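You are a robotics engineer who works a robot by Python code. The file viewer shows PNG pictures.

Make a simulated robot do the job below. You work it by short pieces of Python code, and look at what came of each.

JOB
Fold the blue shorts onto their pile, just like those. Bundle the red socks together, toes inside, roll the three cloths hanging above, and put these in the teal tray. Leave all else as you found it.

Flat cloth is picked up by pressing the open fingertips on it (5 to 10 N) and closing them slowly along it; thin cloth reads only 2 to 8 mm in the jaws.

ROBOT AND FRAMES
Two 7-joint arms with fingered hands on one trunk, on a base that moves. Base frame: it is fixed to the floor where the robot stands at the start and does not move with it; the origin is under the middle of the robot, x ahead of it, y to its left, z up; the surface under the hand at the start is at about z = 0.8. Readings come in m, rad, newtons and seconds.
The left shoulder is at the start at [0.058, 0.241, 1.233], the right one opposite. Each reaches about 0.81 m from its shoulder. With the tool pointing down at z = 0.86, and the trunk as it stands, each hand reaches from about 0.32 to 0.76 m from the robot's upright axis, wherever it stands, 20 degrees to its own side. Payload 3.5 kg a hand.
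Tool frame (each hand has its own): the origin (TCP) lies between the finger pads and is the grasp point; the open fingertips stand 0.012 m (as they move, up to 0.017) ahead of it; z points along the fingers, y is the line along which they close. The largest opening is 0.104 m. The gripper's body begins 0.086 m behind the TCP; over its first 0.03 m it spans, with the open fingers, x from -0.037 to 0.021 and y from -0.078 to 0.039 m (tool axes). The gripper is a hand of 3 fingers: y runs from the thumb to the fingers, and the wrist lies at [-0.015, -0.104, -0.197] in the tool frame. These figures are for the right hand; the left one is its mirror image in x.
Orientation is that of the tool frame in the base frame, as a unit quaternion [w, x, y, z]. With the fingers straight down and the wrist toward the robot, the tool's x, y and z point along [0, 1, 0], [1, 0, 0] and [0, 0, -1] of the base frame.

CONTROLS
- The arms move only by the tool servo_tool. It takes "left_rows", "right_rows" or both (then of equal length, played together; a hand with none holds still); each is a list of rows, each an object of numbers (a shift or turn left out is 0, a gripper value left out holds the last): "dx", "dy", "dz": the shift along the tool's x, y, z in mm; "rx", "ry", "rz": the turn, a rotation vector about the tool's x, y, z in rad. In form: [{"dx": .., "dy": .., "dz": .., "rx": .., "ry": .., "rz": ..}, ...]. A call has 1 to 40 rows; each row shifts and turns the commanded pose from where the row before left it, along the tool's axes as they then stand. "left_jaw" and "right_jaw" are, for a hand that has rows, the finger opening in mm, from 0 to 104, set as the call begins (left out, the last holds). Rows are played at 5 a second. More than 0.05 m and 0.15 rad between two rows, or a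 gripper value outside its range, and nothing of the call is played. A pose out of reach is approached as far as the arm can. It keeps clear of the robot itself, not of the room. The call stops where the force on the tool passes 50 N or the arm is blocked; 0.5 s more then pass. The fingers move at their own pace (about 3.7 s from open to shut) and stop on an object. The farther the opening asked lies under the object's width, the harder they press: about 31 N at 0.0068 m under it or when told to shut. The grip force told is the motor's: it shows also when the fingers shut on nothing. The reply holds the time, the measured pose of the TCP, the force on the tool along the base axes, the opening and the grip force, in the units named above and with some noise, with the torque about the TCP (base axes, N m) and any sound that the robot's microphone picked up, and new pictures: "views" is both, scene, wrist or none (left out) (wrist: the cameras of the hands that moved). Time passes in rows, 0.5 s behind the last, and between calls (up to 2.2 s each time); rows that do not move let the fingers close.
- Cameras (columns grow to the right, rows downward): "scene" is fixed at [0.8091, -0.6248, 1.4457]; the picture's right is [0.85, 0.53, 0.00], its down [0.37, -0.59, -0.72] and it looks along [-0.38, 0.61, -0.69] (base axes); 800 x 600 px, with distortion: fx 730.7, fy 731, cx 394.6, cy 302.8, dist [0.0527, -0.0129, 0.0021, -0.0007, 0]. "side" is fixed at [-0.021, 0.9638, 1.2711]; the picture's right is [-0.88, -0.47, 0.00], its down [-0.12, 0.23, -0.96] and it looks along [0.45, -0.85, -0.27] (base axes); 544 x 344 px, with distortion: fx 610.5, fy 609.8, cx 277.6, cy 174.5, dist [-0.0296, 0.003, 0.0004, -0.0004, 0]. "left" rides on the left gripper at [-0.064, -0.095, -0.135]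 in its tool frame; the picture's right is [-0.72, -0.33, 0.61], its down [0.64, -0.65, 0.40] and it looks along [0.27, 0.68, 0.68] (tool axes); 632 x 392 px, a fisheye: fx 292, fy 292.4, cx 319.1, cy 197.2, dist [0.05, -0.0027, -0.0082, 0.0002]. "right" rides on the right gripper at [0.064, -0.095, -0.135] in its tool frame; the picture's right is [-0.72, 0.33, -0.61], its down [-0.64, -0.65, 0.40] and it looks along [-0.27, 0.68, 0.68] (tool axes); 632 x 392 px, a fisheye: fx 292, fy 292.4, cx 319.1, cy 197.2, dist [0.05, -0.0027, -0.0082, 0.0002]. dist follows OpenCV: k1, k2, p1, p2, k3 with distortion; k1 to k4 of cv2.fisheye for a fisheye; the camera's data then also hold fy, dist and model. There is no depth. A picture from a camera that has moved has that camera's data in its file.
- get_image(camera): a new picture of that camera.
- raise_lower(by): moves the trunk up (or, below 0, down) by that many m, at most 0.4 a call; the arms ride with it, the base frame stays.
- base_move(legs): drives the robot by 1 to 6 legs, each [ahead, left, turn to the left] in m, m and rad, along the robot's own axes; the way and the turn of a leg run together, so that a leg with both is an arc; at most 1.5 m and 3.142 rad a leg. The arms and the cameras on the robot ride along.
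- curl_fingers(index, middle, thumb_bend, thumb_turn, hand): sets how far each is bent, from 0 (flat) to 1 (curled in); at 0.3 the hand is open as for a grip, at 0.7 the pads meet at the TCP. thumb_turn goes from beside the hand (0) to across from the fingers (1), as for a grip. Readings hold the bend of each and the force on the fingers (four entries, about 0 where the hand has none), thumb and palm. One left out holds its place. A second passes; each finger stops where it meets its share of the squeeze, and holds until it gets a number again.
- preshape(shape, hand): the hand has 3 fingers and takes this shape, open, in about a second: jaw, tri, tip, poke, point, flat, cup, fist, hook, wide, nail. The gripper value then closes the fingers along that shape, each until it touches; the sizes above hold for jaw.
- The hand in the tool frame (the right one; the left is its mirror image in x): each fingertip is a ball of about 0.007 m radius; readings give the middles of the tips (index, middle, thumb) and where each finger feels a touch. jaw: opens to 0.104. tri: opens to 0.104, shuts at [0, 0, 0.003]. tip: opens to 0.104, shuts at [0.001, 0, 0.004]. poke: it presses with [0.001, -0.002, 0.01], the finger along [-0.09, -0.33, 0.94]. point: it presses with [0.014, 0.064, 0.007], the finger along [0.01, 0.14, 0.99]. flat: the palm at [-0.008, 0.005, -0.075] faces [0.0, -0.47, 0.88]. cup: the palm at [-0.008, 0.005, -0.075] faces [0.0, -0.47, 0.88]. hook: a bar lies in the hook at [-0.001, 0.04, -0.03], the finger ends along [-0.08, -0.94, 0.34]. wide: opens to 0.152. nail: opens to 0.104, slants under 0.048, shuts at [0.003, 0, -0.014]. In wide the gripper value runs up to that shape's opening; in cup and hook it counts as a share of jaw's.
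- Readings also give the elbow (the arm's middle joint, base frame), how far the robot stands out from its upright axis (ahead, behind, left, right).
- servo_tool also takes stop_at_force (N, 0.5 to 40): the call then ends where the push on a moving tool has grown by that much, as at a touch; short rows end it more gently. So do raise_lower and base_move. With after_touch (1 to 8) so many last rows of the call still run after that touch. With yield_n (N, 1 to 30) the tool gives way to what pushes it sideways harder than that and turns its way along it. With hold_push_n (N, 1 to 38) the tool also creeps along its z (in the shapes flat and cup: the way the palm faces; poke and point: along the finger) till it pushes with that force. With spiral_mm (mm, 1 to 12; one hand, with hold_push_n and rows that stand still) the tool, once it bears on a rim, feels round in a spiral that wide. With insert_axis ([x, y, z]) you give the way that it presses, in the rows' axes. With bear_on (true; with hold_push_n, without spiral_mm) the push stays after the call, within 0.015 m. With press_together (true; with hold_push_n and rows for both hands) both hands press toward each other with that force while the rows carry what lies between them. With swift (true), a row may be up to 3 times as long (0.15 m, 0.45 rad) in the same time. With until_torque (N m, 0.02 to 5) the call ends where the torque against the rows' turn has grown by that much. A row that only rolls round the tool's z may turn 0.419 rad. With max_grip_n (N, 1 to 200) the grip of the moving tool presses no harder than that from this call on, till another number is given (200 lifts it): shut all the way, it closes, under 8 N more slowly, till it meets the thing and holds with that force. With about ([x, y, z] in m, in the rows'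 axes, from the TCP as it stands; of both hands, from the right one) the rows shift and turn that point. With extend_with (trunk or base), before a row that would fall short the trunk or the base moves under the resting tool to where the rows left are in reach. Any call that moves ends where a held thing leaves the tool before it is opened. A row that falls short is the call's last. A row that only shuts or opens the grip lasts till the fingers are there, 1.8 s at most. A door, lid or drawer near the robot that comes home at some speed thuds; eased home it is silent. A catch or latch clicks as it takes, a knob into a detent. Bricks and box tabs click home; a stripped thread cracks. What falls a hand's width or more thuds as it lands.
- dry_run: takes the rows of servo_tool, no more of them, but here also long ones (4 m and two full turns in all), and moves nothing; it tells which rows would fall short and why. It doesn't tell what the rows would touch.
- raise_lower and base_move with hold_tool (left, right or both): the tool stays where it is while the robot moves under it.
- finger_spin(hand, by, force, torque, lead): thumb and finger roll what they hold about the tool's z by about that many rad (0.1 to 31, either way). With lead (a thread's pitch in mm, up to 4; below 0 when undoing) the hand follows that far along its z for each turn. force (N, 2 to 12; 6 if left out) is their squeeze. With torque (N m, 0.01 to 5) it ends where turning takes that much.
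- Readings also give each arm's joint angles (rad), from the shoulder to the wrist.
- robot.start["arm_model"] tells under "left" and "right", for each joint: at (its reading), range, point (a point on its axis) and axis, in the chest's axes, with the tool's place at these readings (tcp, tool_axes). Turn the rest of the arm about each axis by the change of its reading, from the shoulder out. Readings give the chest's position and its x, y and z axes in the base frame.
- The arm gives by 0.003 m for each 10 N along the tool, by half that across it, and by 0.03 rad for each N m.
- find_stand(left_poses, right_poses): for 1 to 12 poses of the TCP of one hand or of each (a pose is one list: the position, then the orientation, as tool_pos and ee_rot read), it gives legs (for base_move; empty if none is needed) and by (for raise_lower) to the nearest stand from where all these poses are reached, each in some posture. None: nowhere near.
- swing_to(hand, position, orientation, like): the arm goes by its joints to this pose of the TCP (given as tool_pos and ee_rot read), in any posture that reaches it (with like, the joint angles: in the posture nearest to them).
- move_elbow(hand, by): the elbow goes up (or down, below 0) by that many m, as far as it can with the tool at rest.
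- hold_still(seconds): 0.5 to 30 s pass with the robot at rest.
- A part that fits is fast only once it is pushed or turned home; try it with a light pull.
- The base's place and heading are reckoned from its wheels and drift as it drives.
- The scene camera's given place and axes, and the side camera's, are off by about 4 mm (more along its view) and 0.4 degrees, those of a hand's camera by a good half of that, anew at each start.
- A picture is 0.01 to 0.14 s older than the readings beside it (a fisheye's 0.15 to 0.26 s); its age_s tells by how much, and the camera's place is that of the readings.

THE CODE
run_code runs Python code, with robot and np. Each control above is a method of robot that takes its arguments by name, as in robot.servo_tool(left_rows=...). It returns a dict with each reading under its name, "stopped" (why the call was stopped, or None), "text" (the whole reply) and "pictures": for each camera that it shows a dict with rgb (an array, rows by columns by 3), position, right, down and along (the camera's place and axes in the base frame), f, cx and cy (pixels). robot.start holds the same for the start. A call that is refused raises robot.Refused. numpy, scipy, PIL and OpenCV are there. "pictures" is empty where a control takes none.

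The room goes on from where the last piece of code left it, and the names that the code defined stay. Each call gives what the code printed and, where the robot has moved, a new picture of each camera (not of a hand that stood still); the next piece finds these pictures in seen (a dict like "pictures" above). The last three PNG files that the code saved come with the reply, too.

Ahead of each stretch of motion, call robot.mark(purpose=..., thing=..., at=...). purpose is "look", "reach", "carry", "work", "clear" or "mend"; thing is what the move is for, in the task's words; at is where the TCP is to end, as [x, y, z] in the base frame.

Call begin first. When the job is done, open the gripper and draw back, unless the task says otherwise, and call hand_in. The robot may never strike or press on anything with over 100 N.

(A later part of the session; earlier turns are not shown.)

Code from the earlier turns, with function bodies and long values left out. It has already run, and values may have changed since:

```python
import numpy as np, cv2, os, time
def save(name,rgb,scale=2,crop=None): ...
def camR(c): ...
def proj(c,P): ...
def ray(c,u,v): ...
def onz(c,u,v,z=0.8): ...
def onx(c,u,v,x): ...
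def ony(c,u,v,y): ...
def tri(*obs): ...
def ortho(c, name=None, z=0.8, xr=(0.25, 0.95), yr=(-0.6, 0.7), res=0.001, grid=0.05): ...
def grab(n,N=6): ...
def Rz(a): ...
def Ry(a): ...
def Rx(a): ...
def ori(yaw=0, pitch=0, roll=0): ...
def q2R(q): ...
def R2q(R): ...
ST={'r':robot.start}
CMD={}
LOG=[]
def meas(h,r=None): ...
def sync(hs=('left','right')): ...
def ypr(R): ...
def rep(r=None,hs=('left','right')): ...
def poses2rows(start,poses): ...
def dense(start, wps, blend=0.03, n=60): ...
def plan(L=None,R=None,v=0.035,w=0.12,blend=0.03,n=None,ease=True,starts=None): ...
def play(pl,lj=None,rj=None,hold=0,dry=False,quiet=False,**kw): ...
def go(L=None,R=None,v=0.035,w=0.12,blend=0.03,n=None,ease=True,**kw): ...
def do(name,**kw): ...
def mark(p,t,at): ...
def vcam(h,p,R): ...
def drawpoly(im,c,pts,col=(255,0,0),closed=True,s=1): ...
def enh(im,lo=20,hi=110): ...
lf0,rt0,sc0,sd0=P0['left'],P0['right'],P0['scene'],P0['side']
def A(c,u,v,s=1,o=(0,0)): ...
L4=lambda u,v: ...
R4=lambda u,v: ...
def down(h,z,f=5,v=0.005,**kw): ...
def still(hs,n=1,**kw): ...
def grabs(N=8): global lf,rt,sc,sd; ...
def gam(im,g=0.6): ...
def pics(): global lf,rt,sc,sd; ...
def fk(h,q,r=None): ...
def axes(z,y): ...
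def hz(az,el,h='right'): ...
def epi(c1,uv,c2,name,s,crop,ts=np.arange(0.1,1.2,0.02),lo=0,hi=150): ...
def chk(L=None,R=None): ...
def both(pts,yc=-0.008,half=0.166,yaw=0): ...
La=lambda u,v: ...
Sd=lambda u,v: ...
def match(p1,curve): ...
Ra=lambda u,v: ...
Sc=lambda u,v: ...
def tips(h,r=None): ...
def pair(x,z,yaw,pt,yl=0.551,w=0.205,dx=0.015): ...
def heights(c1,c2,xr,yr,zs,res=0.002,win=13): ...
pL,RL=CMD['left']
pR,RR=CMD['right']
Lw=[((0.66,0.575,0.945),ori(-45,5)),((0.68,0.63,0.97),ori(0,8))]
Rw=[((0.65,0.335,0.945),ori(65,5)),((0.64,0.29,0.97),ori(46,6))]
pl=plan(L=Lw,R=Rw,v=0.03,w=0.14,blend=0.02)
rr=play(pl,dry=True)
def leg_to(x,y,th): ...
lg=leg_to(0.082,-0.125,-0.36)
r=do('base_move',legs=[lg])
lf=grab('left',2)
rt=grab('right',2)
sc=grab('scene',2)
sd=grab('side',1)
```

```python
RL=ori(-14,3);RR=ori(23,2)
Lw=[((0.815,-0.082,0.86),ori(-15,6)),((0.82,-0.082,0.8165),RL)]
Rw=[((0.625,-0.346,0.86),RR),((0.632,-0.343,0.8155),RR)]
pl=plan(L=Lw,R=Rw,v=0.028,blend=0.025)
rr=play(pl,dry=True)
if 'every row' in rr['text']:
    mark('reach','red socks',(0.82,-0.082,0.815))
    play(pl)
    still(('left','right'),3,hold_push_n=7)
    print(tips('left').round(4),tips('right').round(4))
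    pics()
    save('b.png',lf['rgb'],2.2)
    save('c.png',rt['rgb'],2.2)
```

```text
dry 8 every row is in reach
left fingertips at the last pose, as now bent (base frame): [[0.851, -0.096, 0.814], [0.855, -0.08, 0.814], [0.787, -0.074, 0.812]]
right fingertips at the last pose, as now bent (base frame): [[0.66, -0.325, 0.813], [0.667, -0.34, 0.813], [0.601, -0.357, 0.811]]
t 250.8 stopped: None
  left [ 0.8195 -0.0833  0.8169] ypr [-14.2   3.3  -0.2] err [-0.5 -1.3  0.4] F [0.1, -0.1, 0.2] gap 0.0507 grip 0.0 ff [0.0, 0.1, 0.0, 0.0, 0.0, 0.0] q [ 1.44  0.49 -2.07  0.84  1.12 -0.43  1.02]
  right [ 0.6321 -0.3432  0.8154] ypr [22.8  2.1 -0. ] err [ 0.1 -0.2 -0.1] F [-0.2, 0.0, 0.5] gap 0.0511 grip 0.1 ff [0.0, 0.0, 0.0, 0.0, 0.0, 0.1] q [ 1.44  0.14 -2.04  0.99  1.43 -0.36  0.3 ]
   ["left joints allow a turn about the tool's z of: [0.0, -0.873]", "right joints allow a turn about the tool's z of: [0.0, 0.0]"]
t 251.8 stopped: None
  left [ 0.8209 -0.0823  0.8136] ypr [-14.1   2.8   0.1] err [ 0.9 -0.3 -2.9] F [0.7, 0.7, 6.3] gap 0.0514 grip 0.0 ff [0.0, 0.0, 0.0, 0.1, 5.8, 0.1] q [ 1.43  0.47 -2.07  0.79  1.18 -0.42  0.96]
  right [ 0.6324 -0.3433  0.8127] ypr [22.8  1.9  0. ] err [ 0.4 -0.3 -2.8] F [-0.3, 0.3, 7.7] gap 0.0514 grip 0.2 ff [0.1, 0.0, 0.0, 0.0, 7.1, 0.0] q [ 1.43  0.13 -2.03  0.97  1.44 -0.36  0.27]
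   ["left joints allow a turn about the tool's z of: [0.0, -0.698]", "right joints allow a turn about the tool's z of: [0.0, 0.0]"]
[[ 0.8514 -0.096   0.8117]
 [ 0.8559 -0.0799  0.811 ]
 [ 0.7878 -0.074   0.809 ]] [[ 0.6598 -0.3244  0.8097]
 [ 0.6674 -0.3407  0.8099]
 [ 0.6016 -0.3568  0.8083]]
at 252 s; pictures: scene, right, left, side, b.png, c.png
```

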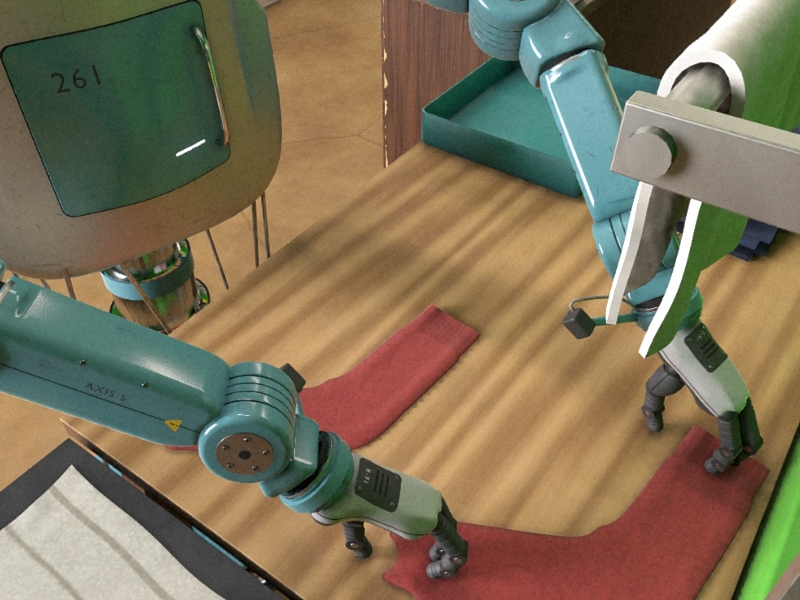

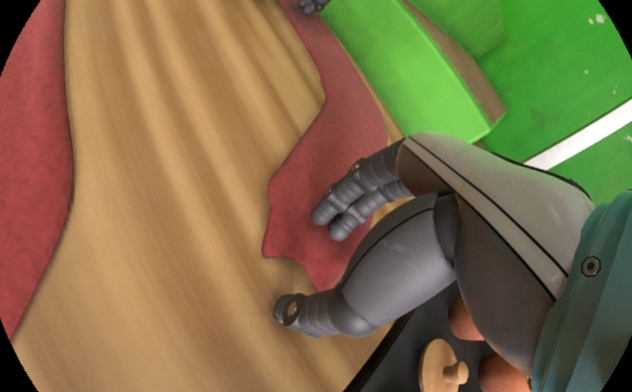

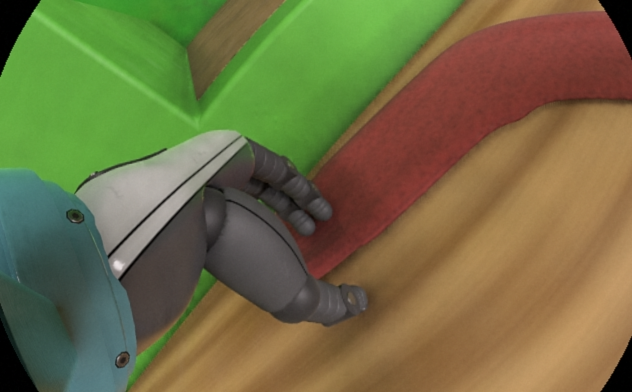

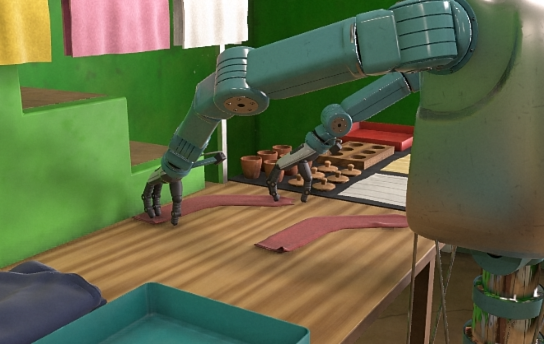

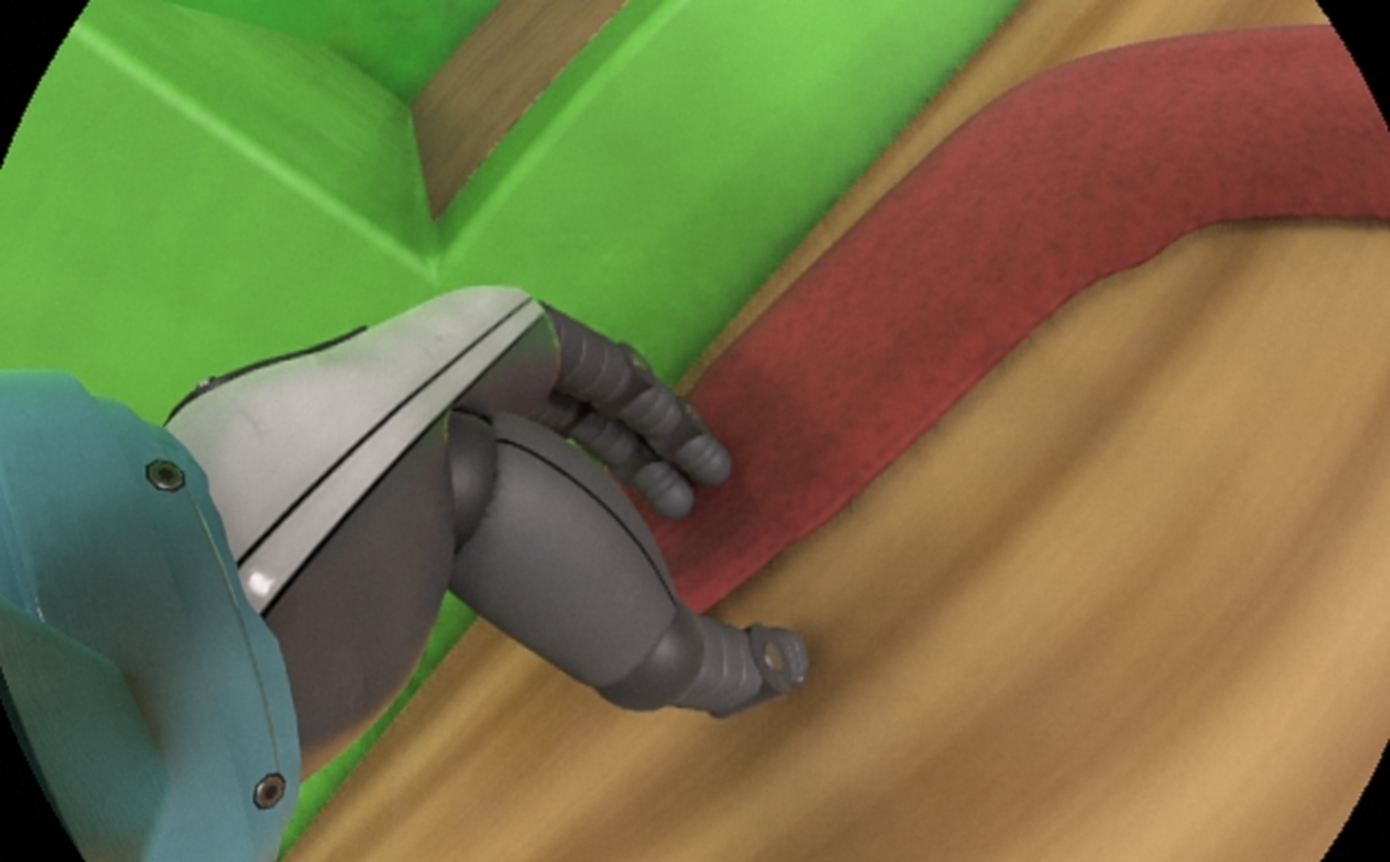

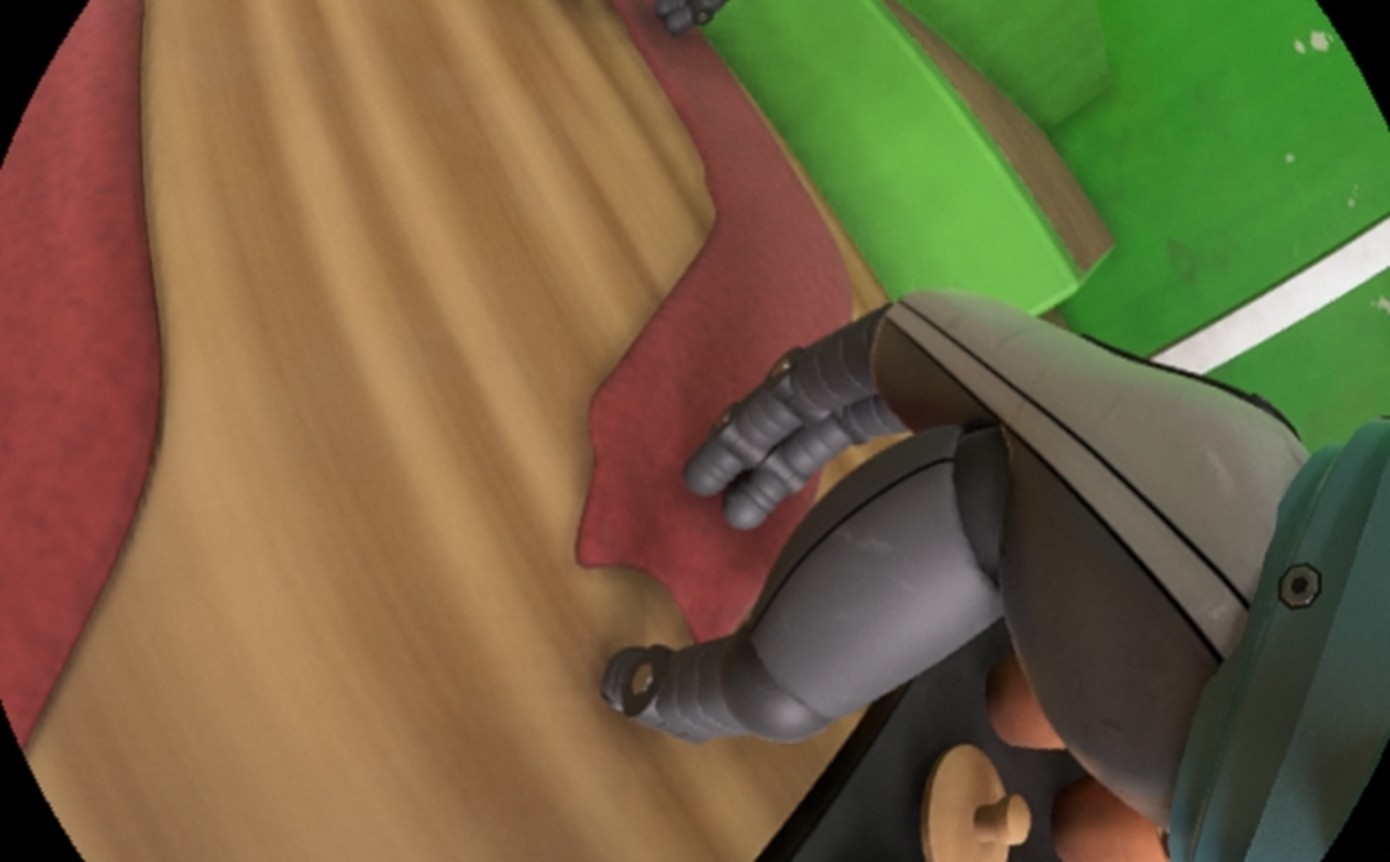

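```python
pL,_=CMD['left'];pR,_=CMD['right']
go(L=[(pL+[0,0,-0.001],ori(-14,0))],R=[(pR+[0,0,-0.0007],ori(23,0))],n=2,ease=False,hold=1,hold_push_n=7,quiet=True)
print(ST['r']['left_finger forces'],ST['r']['right_finger forces'],ST['r']['left_ft_force'],ST['r']['right_ft_force'])
still(('left','right'),12,lj=0,rj=0,hold_push_n=7)
mark('carry','red socks',(0.513,-0.066,0.825))
pL,_=CMD['left'];pR,_=CMD['right']
Lw=[(pL+[-0.003,0,0.03],ori(-14,8)),((0.78,-0.10,0.93),ori(-14,15)),((0.68,-0.135,1.0),ori(-10,18))]
Rw=[(pR+[0,0,0.03],ori(23,8)),((0.595,-0.362,0.93),ori(20,15)),((0.51,-0.395,1.0),ori(20,18))]
pl=plan(L=Lw,R=Rw,v=0.025,blend=0.03)
rr=play(pl,dry=True)
if 'every row' in rr['text']:
    play(pl)
    pics()
    save('a.png',sc['rgb'],2)
    save('b.png',sd['rgb'],2.5)
```

```text
[0.0, 0.0, 0.1, 0.1, 0.3, 0.0] [0.0, 0.1, 0.1, 0.0, 0.0, 0.0] [0.0, 1.0, 6.7] [-0.8, 0.2, 6.6]
t 258.5 stopped: None
  left [ 0.8207 -0.0844  0.8135] ypr [-14.1   0.4  -0.2] err [-1.1 -1.7  1. ] F [0.2, -1.9, 6.4] gap 0.0 grip 30.5 ff [0.0, 0.1, 0.1, 0.0, 0.0, 0.1] q [ 1.41  0.44 -2.02  0.71  1.34 -0.46  0.76]
  right [ 0.6333 -0.3434  0.8117] ypr [23.1  0.5 -0.1] err [ 0.3 -0.2 -0.6] F [-0.8, -0.2, 8.3] gap 0.0 grip 30.5 ff [0.1, 0.0, 0.0, 0.1, 0.1, 0.0] q [ 1.42  0.11 -2.01  0.93  1.5  -0.4   0.2 ]
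   ["left joints allow a turn about the tool's z of: [0.0, -0.698]", "right joints allow a turn about the tool's z of: [0.0, 0.0]"]
dry 12 every row is in reach
left fingertips at the last pose, as now bent (base frame): [[0.682, -0.14, 0.992], [0.687, -0.123, 0.993], [0.68, -0.131, 0.993]]
right fingertips at the last pose, as now bent (base frame): [[0.508, -0.389, 0.993], [0.516, -0.403, 0.994], [0.512, -0.396, 0.994]]
t 261.4 stopped: None
  left [ 0.681  -0.1337  0.9961] ypr [-9.7 17.5  0.1] err [ 1.   1.3 -3.9] F [0.3, -0.2, -0.2] gap 0.0 grip 31.9 ff [0.0, 0.1, 0.1, 0.0, 0.0, 0.0] q [ 1.76  0.79 -1.96  2.02  0.48 -1.27  1.75]
  right [ 0.5098 -0.395   0.9962] ypr [19.9 17.5  0.3] err [-0.2  0.  -3.8] F [0.3, 0.0, 0.0] gap 0.0 grip 3.2 ff [0.0, 0.0, 0.0, 0.1, 0.0, 0.0] q [ 1.56  0.89 -1.71  2.1   0.67 -0.65  0.93]
   ["left joints allow a turn about the tool's z of: [1.047, -1.745]", "right joints allow a turn about the tool's z of: [2.269, -0.349]"]
at 262 s; pictures: scene, right, left, side, a.png, b.png
```

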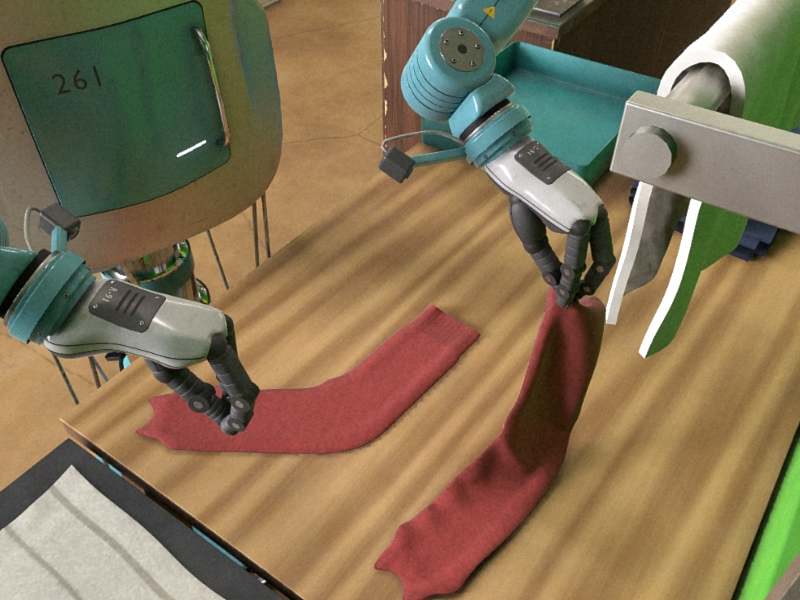

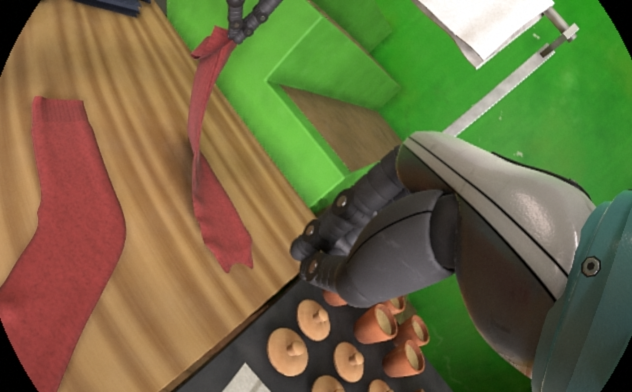

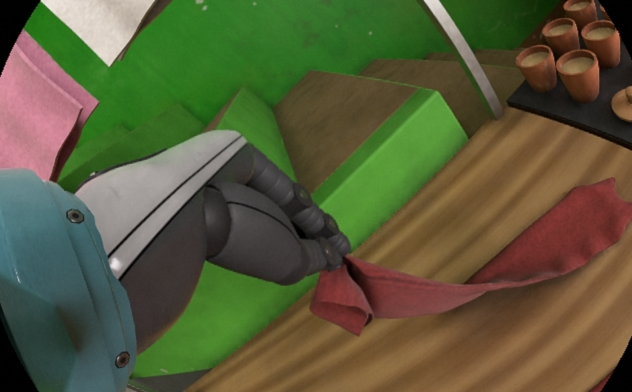

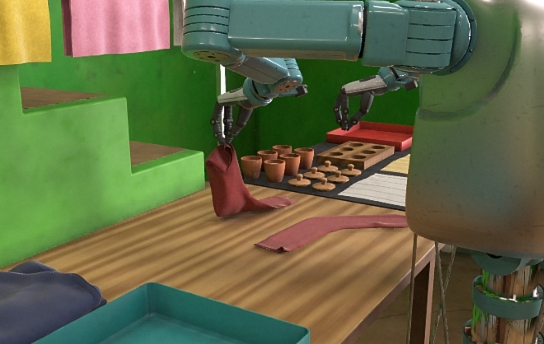

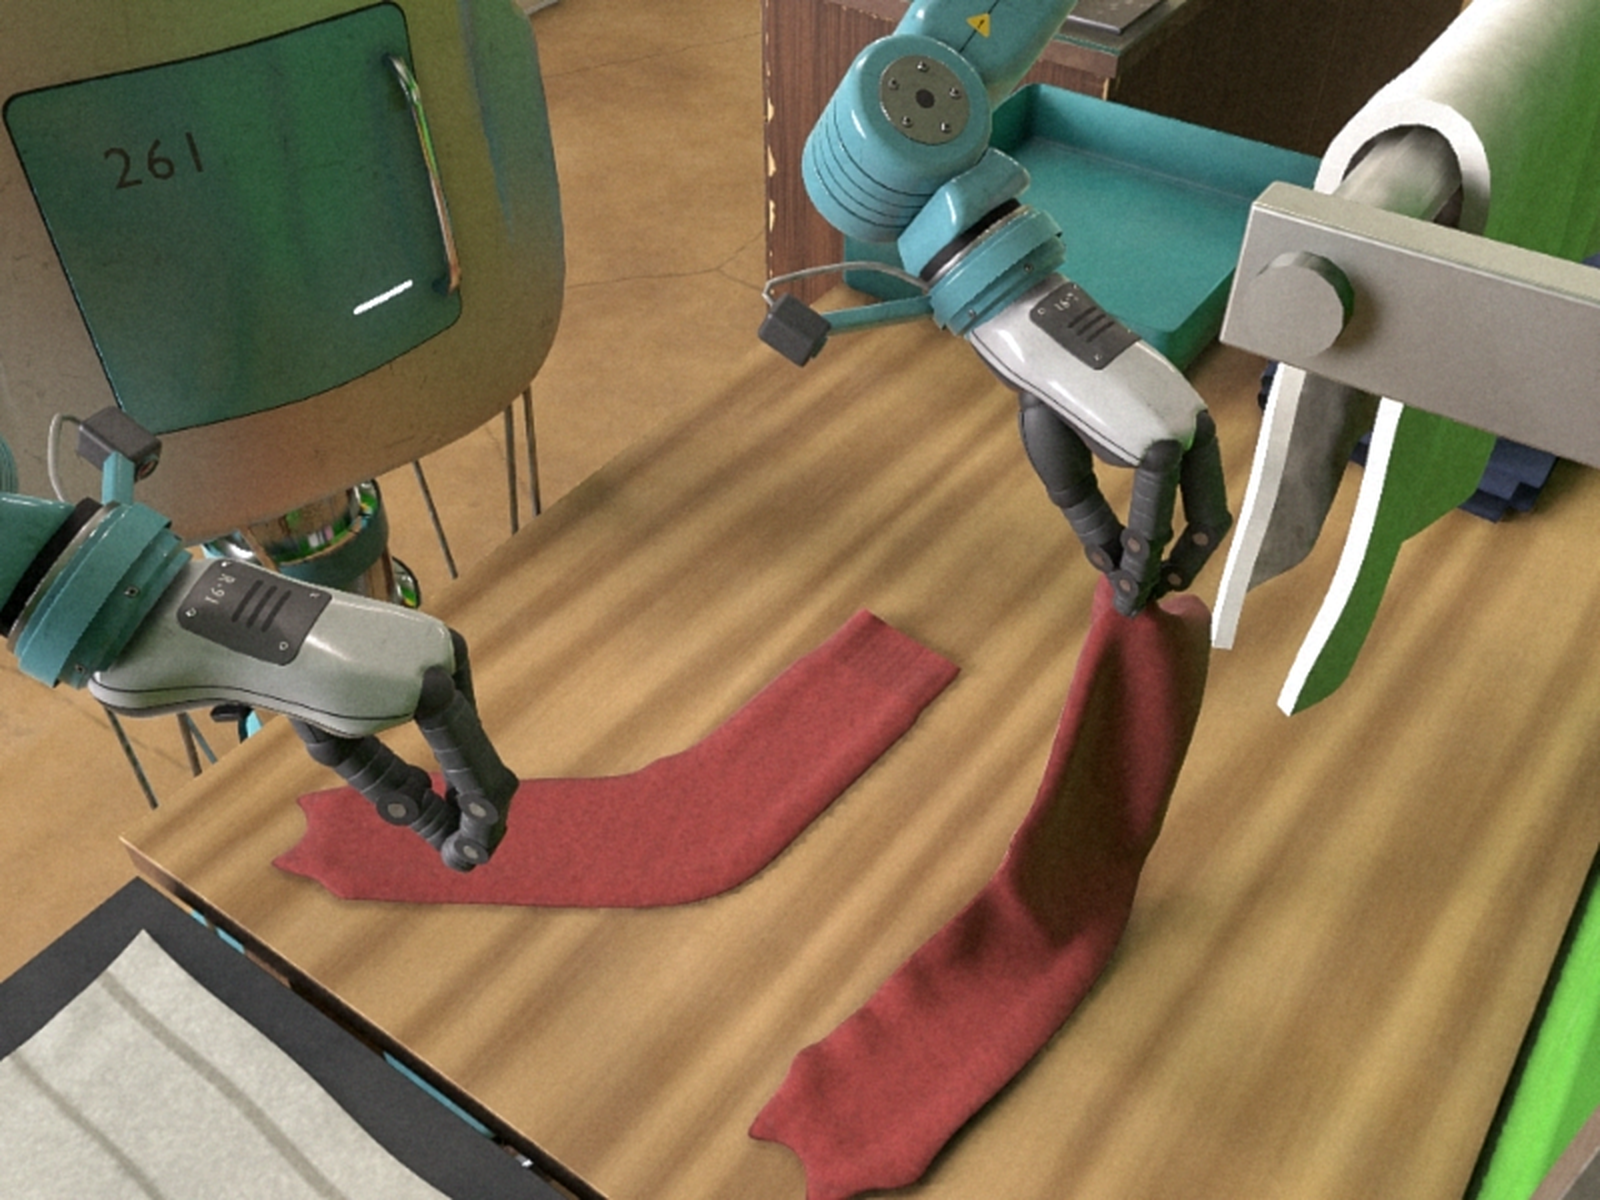

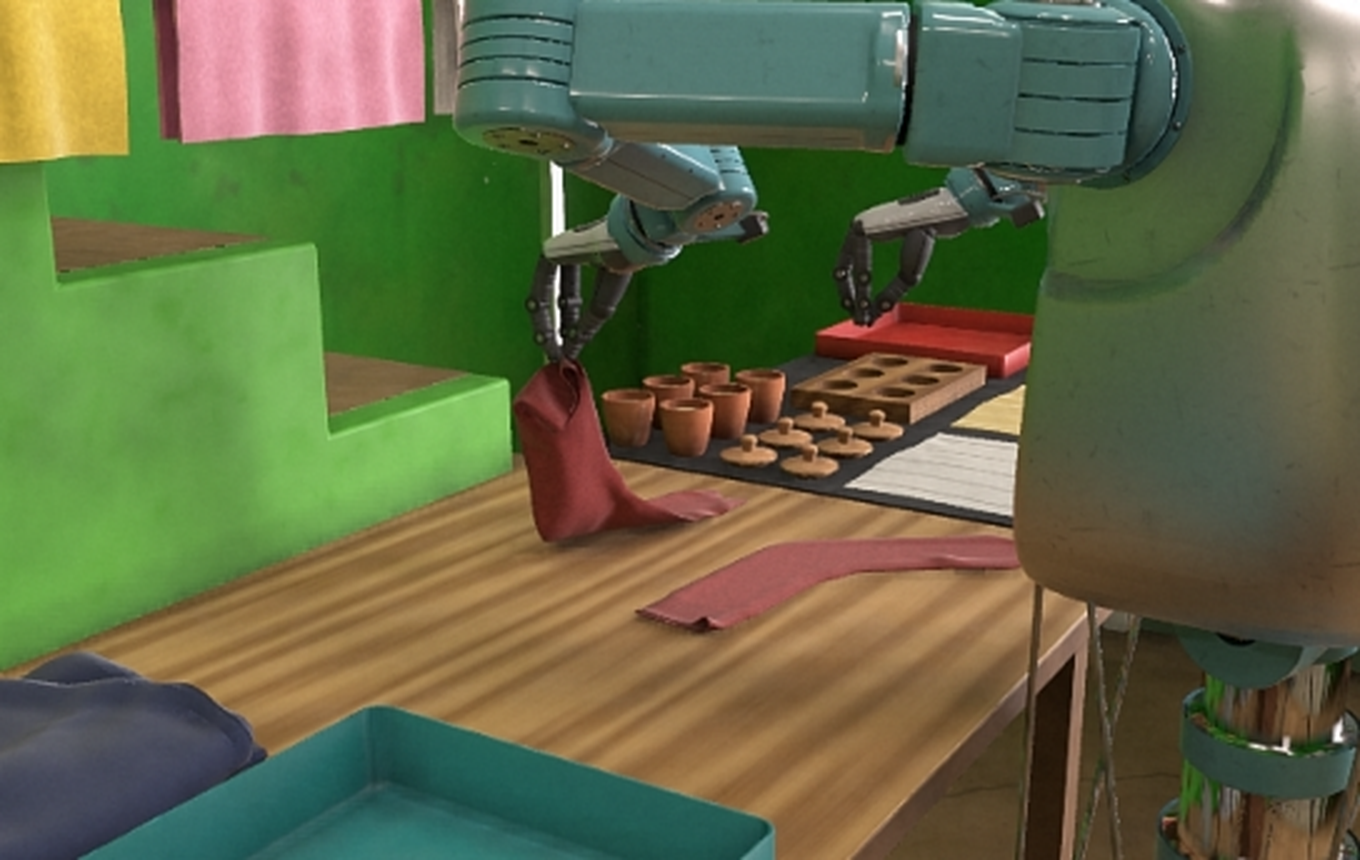

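```python
for t in LOG[-2:]:
    print([l for l in t.split('\n') if 'fingertips' in l or 'bend' in l or 'finger_force' in l])
sync()
rt=grab('right',3);sc=grab('scene',3)
ortho(rt,'o1.png',z=0.804,xr=(0.55,0.85),yr=(-0.45,-0.1),res=0.0004,grid=0.05)
save('a.png',rt['rgb'],6,(170,130,370,300))
save('b.png',sc['rgb'],6,(350,400,590,600))
```

```text
['left_finger_force: 30.5', 'left_bend: [0.71, 0.71, 0.7, 1.0]', 'left_fingertips: [[-0.006, 0.0013, 0.0029], [0.0119, 0.0025, 0.0043], [0.0033, -0.0028, 0.0017]]', 'right_finger_force: 30.5', 'right_bend: [0.71, 0.72, 0.7, 1.0]', 'right_fingertips: [[0.0065, -0.0011, 0.0031], [-0.0101, 0.0022, 0.0022], [-0.002, -0.0003, 0.0021]]']
['left_finger_force: 31.9', 'left_bend: [0.71, 0.71, 0.7, 1.0]', 'left_fingertips: [[-0.0063, 0.0007, 0.0039], [0.0119, 0.0025, 0.0043], [0.0033, -0.0028, 0.0017]]', 'right_finger_force: 3.2', 'right_bend: [0.7, 0.71, 0.69, 1.0]', 'right_fingertips: [[0.0083, 0.0017, 0.0039], [-0.0119, 0.0033, 0.004], [-0.0018, -0.0044, 0.001]]']
at 262 s; pictures: o1.png, a.png, b.png
```

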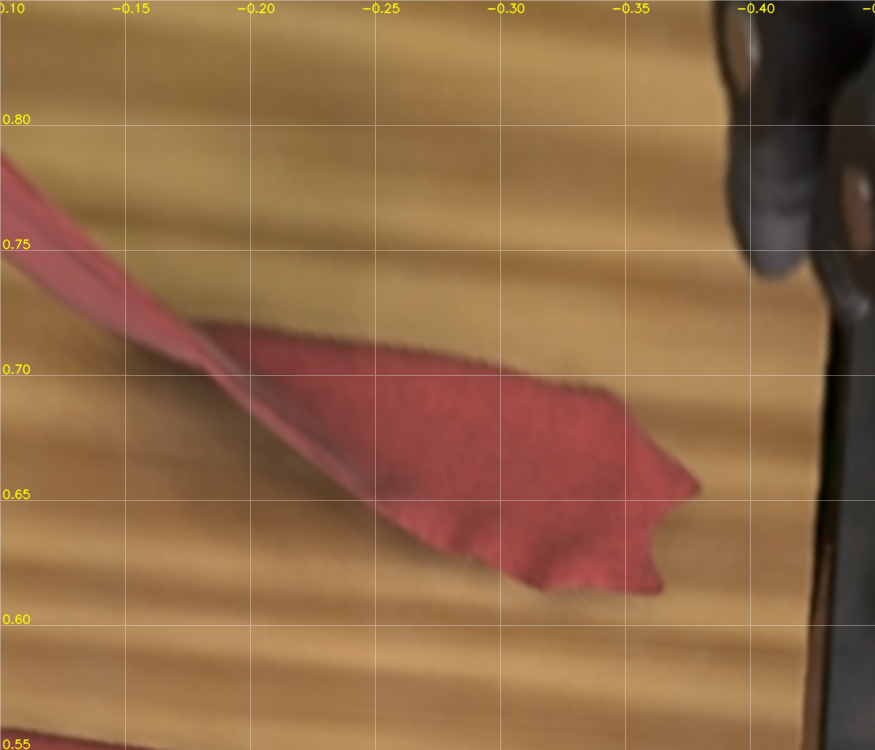

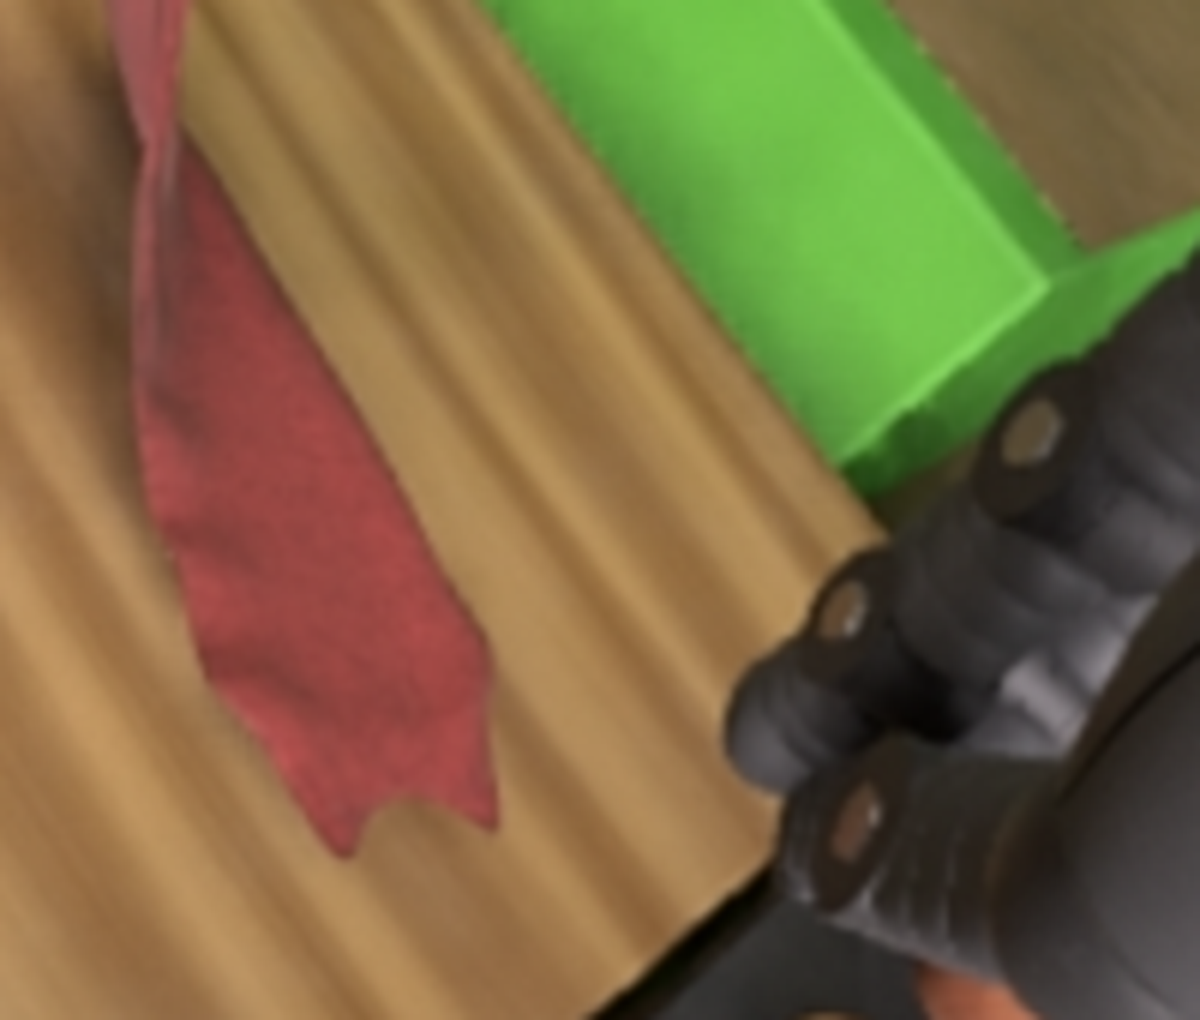

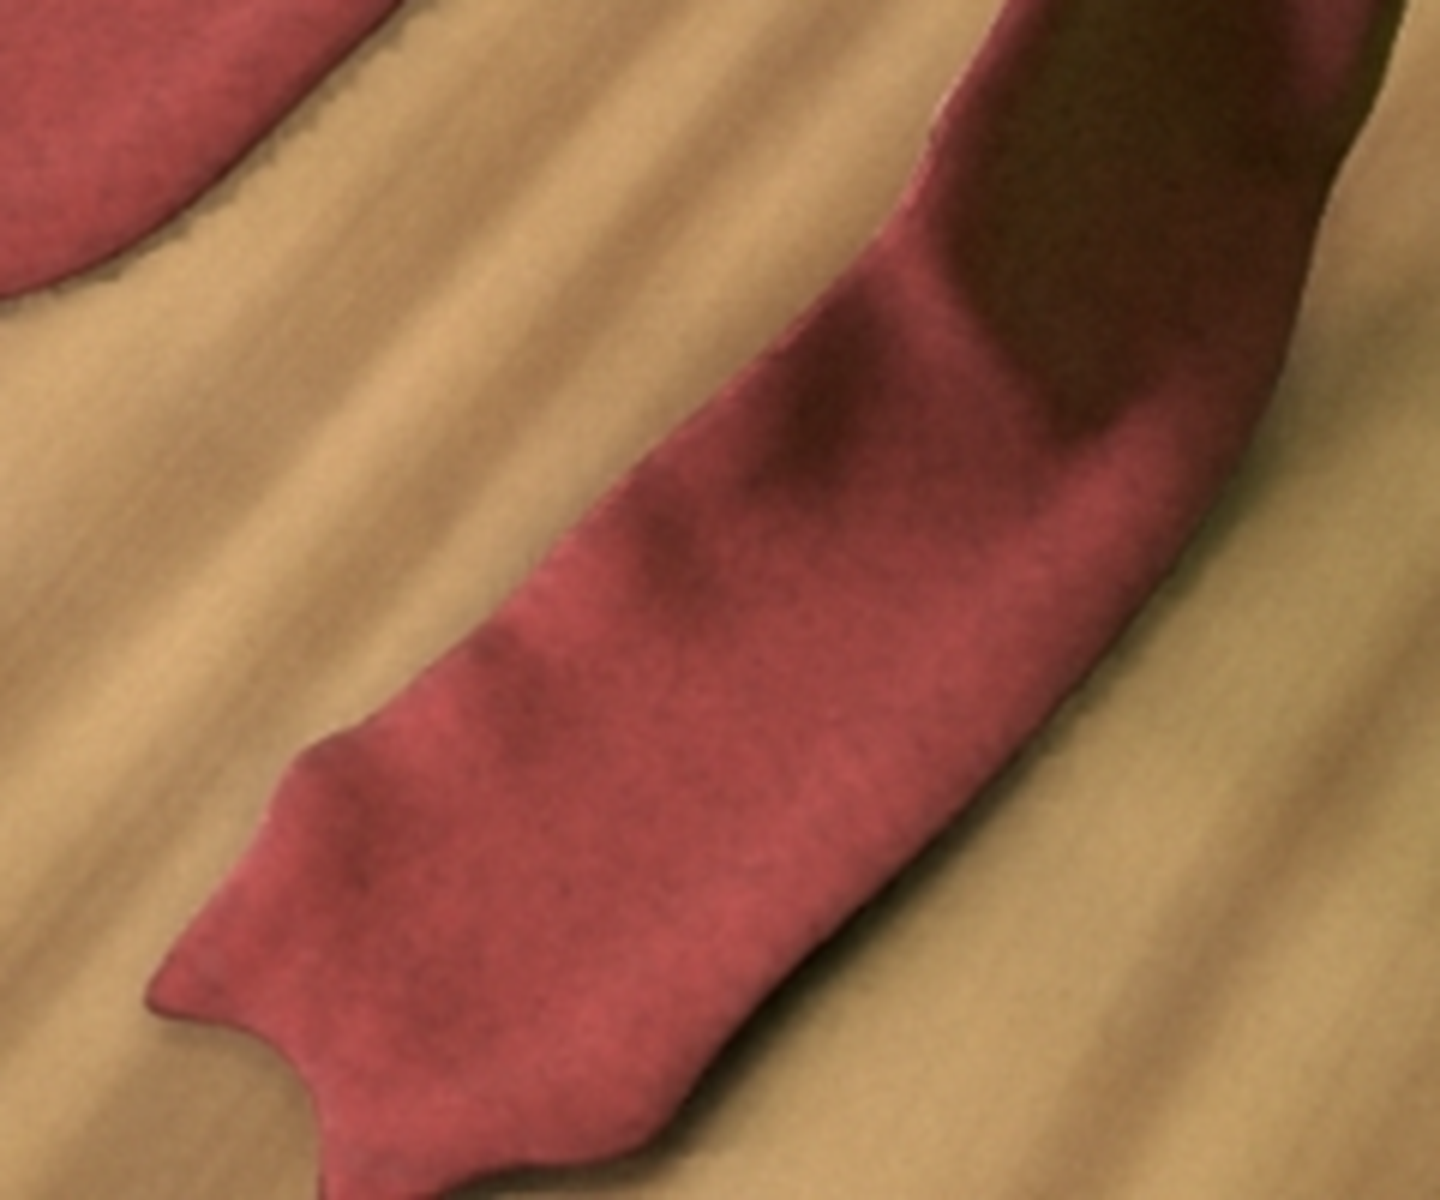

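```python
RR=ori(26,0)
Rw=[((0.63,-0.335,0.88),ori(25,6)),((0.65,-0.326,0.84),RR),((0.65,-0.326,0.815),RR)]
pl=plan(R=Rw,v=0.028,blend=0.02)
rr=play(pl,dry=True)
if 'every row' in rr['text']:
    mark('mend','red socks',(0.65,-0.326,0.813))
    play(pl,rj=42)
    still('right',3,hold_push_n=8)
    print(tips('right').round(4),ST['r']['right_finger forces'])
    still('right',9,rj=0,hold_push_n=8)
    print(ST['r']['right_fingertips'])
    pics()
    save('a.png',sc['rgb'],4,(300,350,600,600))
    save('c.png',rt['rgb'],2.2)
```

```text
dry 10 every row is in reach
right fingertips at the last pose, as now bent (base frame): [[0.648, -0.32, 0.812], [0.659, -0.335, 0.811], [0.648, -0.331, 0.814]]
t 264.4 stopped: None
  right [ 0.6509 -0.3264  0.8153] ypr [26.2  0.1 -0.4] err [ 0.9 -0.4  0.3] F [-0.1, 0.1, 0.2] gap 0.0437 grip 0.0 ff [0.0, 0.1, 0.1, 0.0, 0.1, 0.0] q [ 1.35  0.03 -1.84  0.76  1.58 -0.5  -0.08]
   ["right joints allow a turn about the tool's z of: [0.0, 0.0]"]
t 265.5 stopped: None
  right [ 0.6518 -0.3258  0.813 ] ypr [26.1  0.4 -0.4] err [ 1.8  0.2 -2. ] F [-1.2, -0.6, 10.8] gap 0.0407 grip 0.0 ff [0.0, 0.0, 0.1, 0.0, 0.0, 0.0] q [ 1.34  0.02 -1.83  0.74  1.59 -0.49 -0.1 ]
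   ["right joints allow a turn about the tool's z of: [0.0, 0.0]"]
[[ 0.6731 -0.3086  0.8087]
 [ 0.6816 -0.3236  0.8094]
 [ 0.6252 -0.3391  0.8103]] [0.0, 0.0, 0.1, 0.0, 0.0, 0.0]
t 269.4 stopped: None
  right [ 0.6519 -0.3257  0.8129] ypr [26.2  0.2 -0.4] err [ 0.1  0.1 -0.1] F [-1.2, -0.7, 8.0] gap 0.0 grip 31.1 ff [0.1, 0.0, 0.0, 0.0, 0.0, 0.0] q [ 1.34  0.02 -1.83  0.73  1.59 -0.5  -0.1 ]
   ["right joints allow a turn about the tool's z of: [0.0, 0.0]"]
[[0.0069, 0.0032, 0.0041], [-0.0122, 0.0033, 0.004], [-0.0011, -0.0093, 0.004]]
at 269 s; pictures: scene, right, side, a.png, c.png
```

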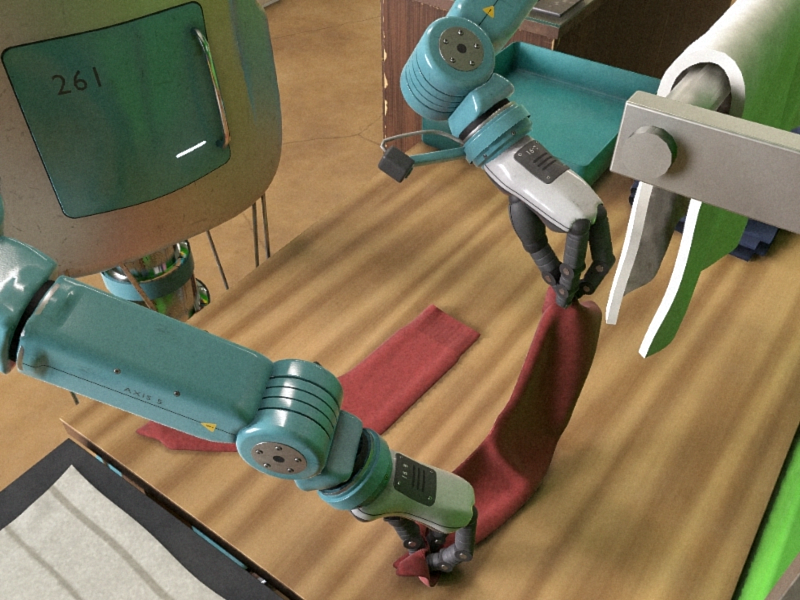

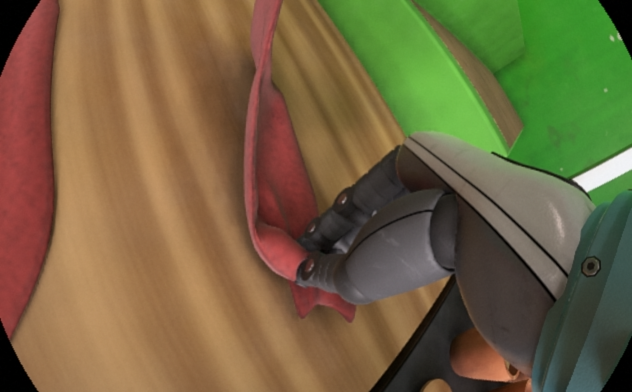

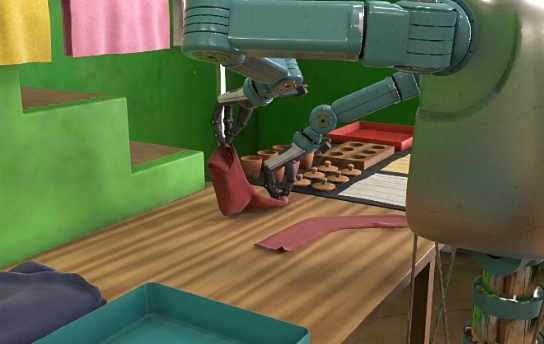

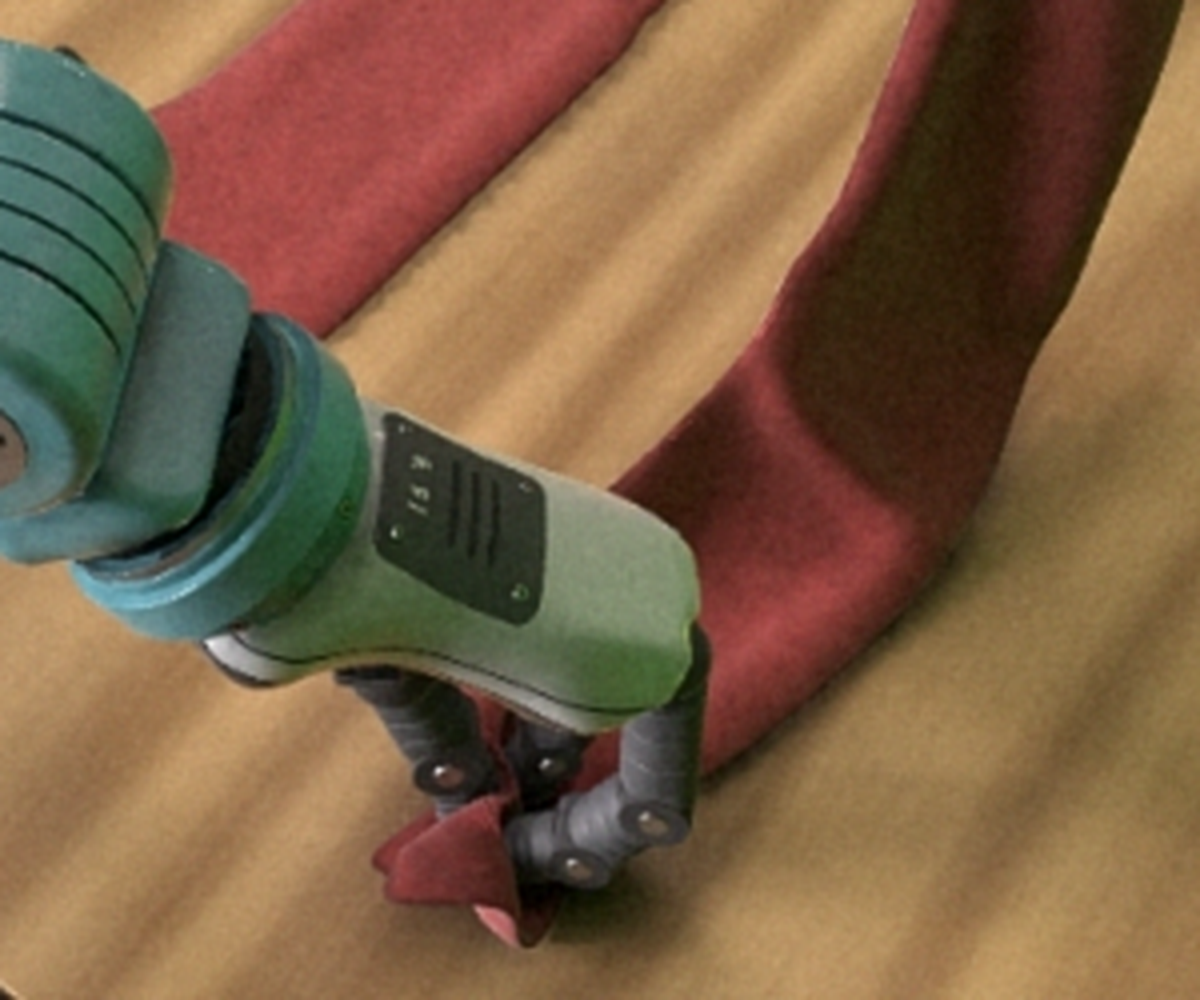

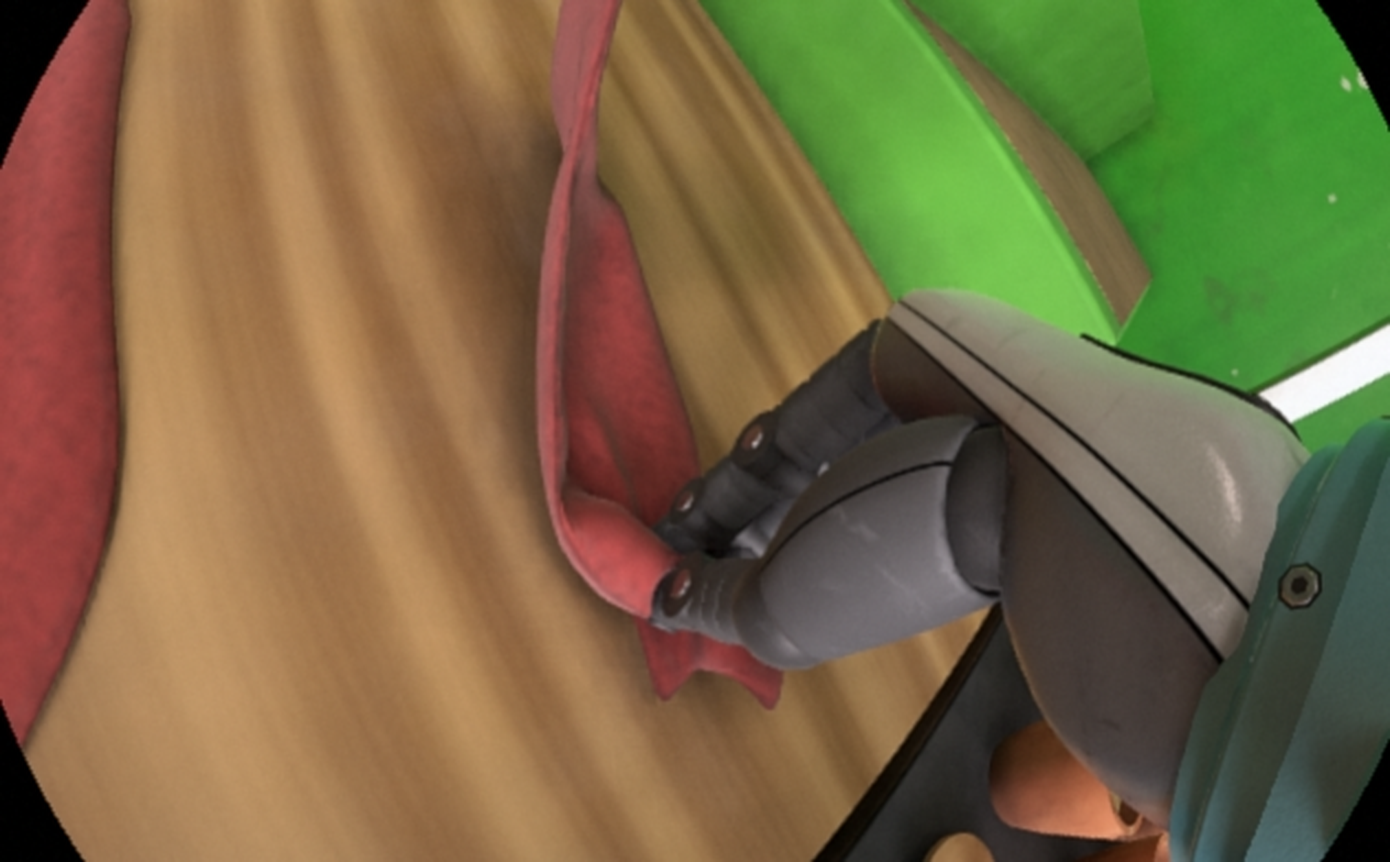

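```python
sync(('left',))
pR,_=CMD['right']
Rw=[(pR+[-0.005,-0.003,0.05],ori(24,6)),((0.57,-0.365,0.94),ori(8,12)),((0.478,-0.383,0.972),ori(-8,18))]
Lw=[((0.68,-0.125,0.995),ori(-10,18)),((0.655,-0.1,0.985),ori(-10,18)),((0.602,-0.11,0.972),ori(-10,20))]
pl=plan(L=Lw,R=Rw,v=0.022,blend=0.03)
rr=play(pl,dry=True)
if 'every row' in rr['text']:
    mark('carry','red socks',(0.368,-0.333,0.825))
    play(pl,hold=2)
    sync()
    pics()
    save('a.png',sc['rgb'],2)
    save('b.png',sd['rgb'],2.5)
    save('c.png',lf['rgb'],2.2)
```

```text
dry 13 every row is in reach
left fingertips at the last pose, as now bent (base frame): [[0.603, -0.117, 0.969], [0.609, -0.099, 0.969], [0.602, -0.107, 0.969]]
right fingertips at the last pose, as now bent (base frame): [[0.482, -0.377, 0.966], [0.48, -0.396, 0.966], [0.47, -0.383, 0.962]]
t 272.7 stopped: None
  left [ 0.6019 -0.1108  0.971 ] ypr [-9.9 19.9 -0.1] err [-0.1 -0.8 -1. ] F [0.1, -0.7, -0.3] gap 0.0 grip 31.0 ff [0.1, 0.0, 0.0, 0.0, 0.0, 0.1] q [ 1.67  0.84 -2.02  2.32  0.27 -1.52  1.93]
  right [ 0.4772 -0.3836  0.9691] ypr [-8.  17.7  0. ] err [-0.8 -0.6 -2.9] F [0.0, 0.4, -0.3] gap 0.0 grip 31.1 ff [0.1, 0.0, 0.1, 0.1, 0.0, 0.0] q [ 1.4   0.73 -1.71  2.3   0.24 -1.36  1.54]
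   ["left joints allow a turn about the tool's z of: [1.222, -1.222]", "right joints allow a turn about the tool's z of: [1.396, -1.222]"]
at 273 s; pictures: scene, right, left, side, a.png, b.png, c.png
```

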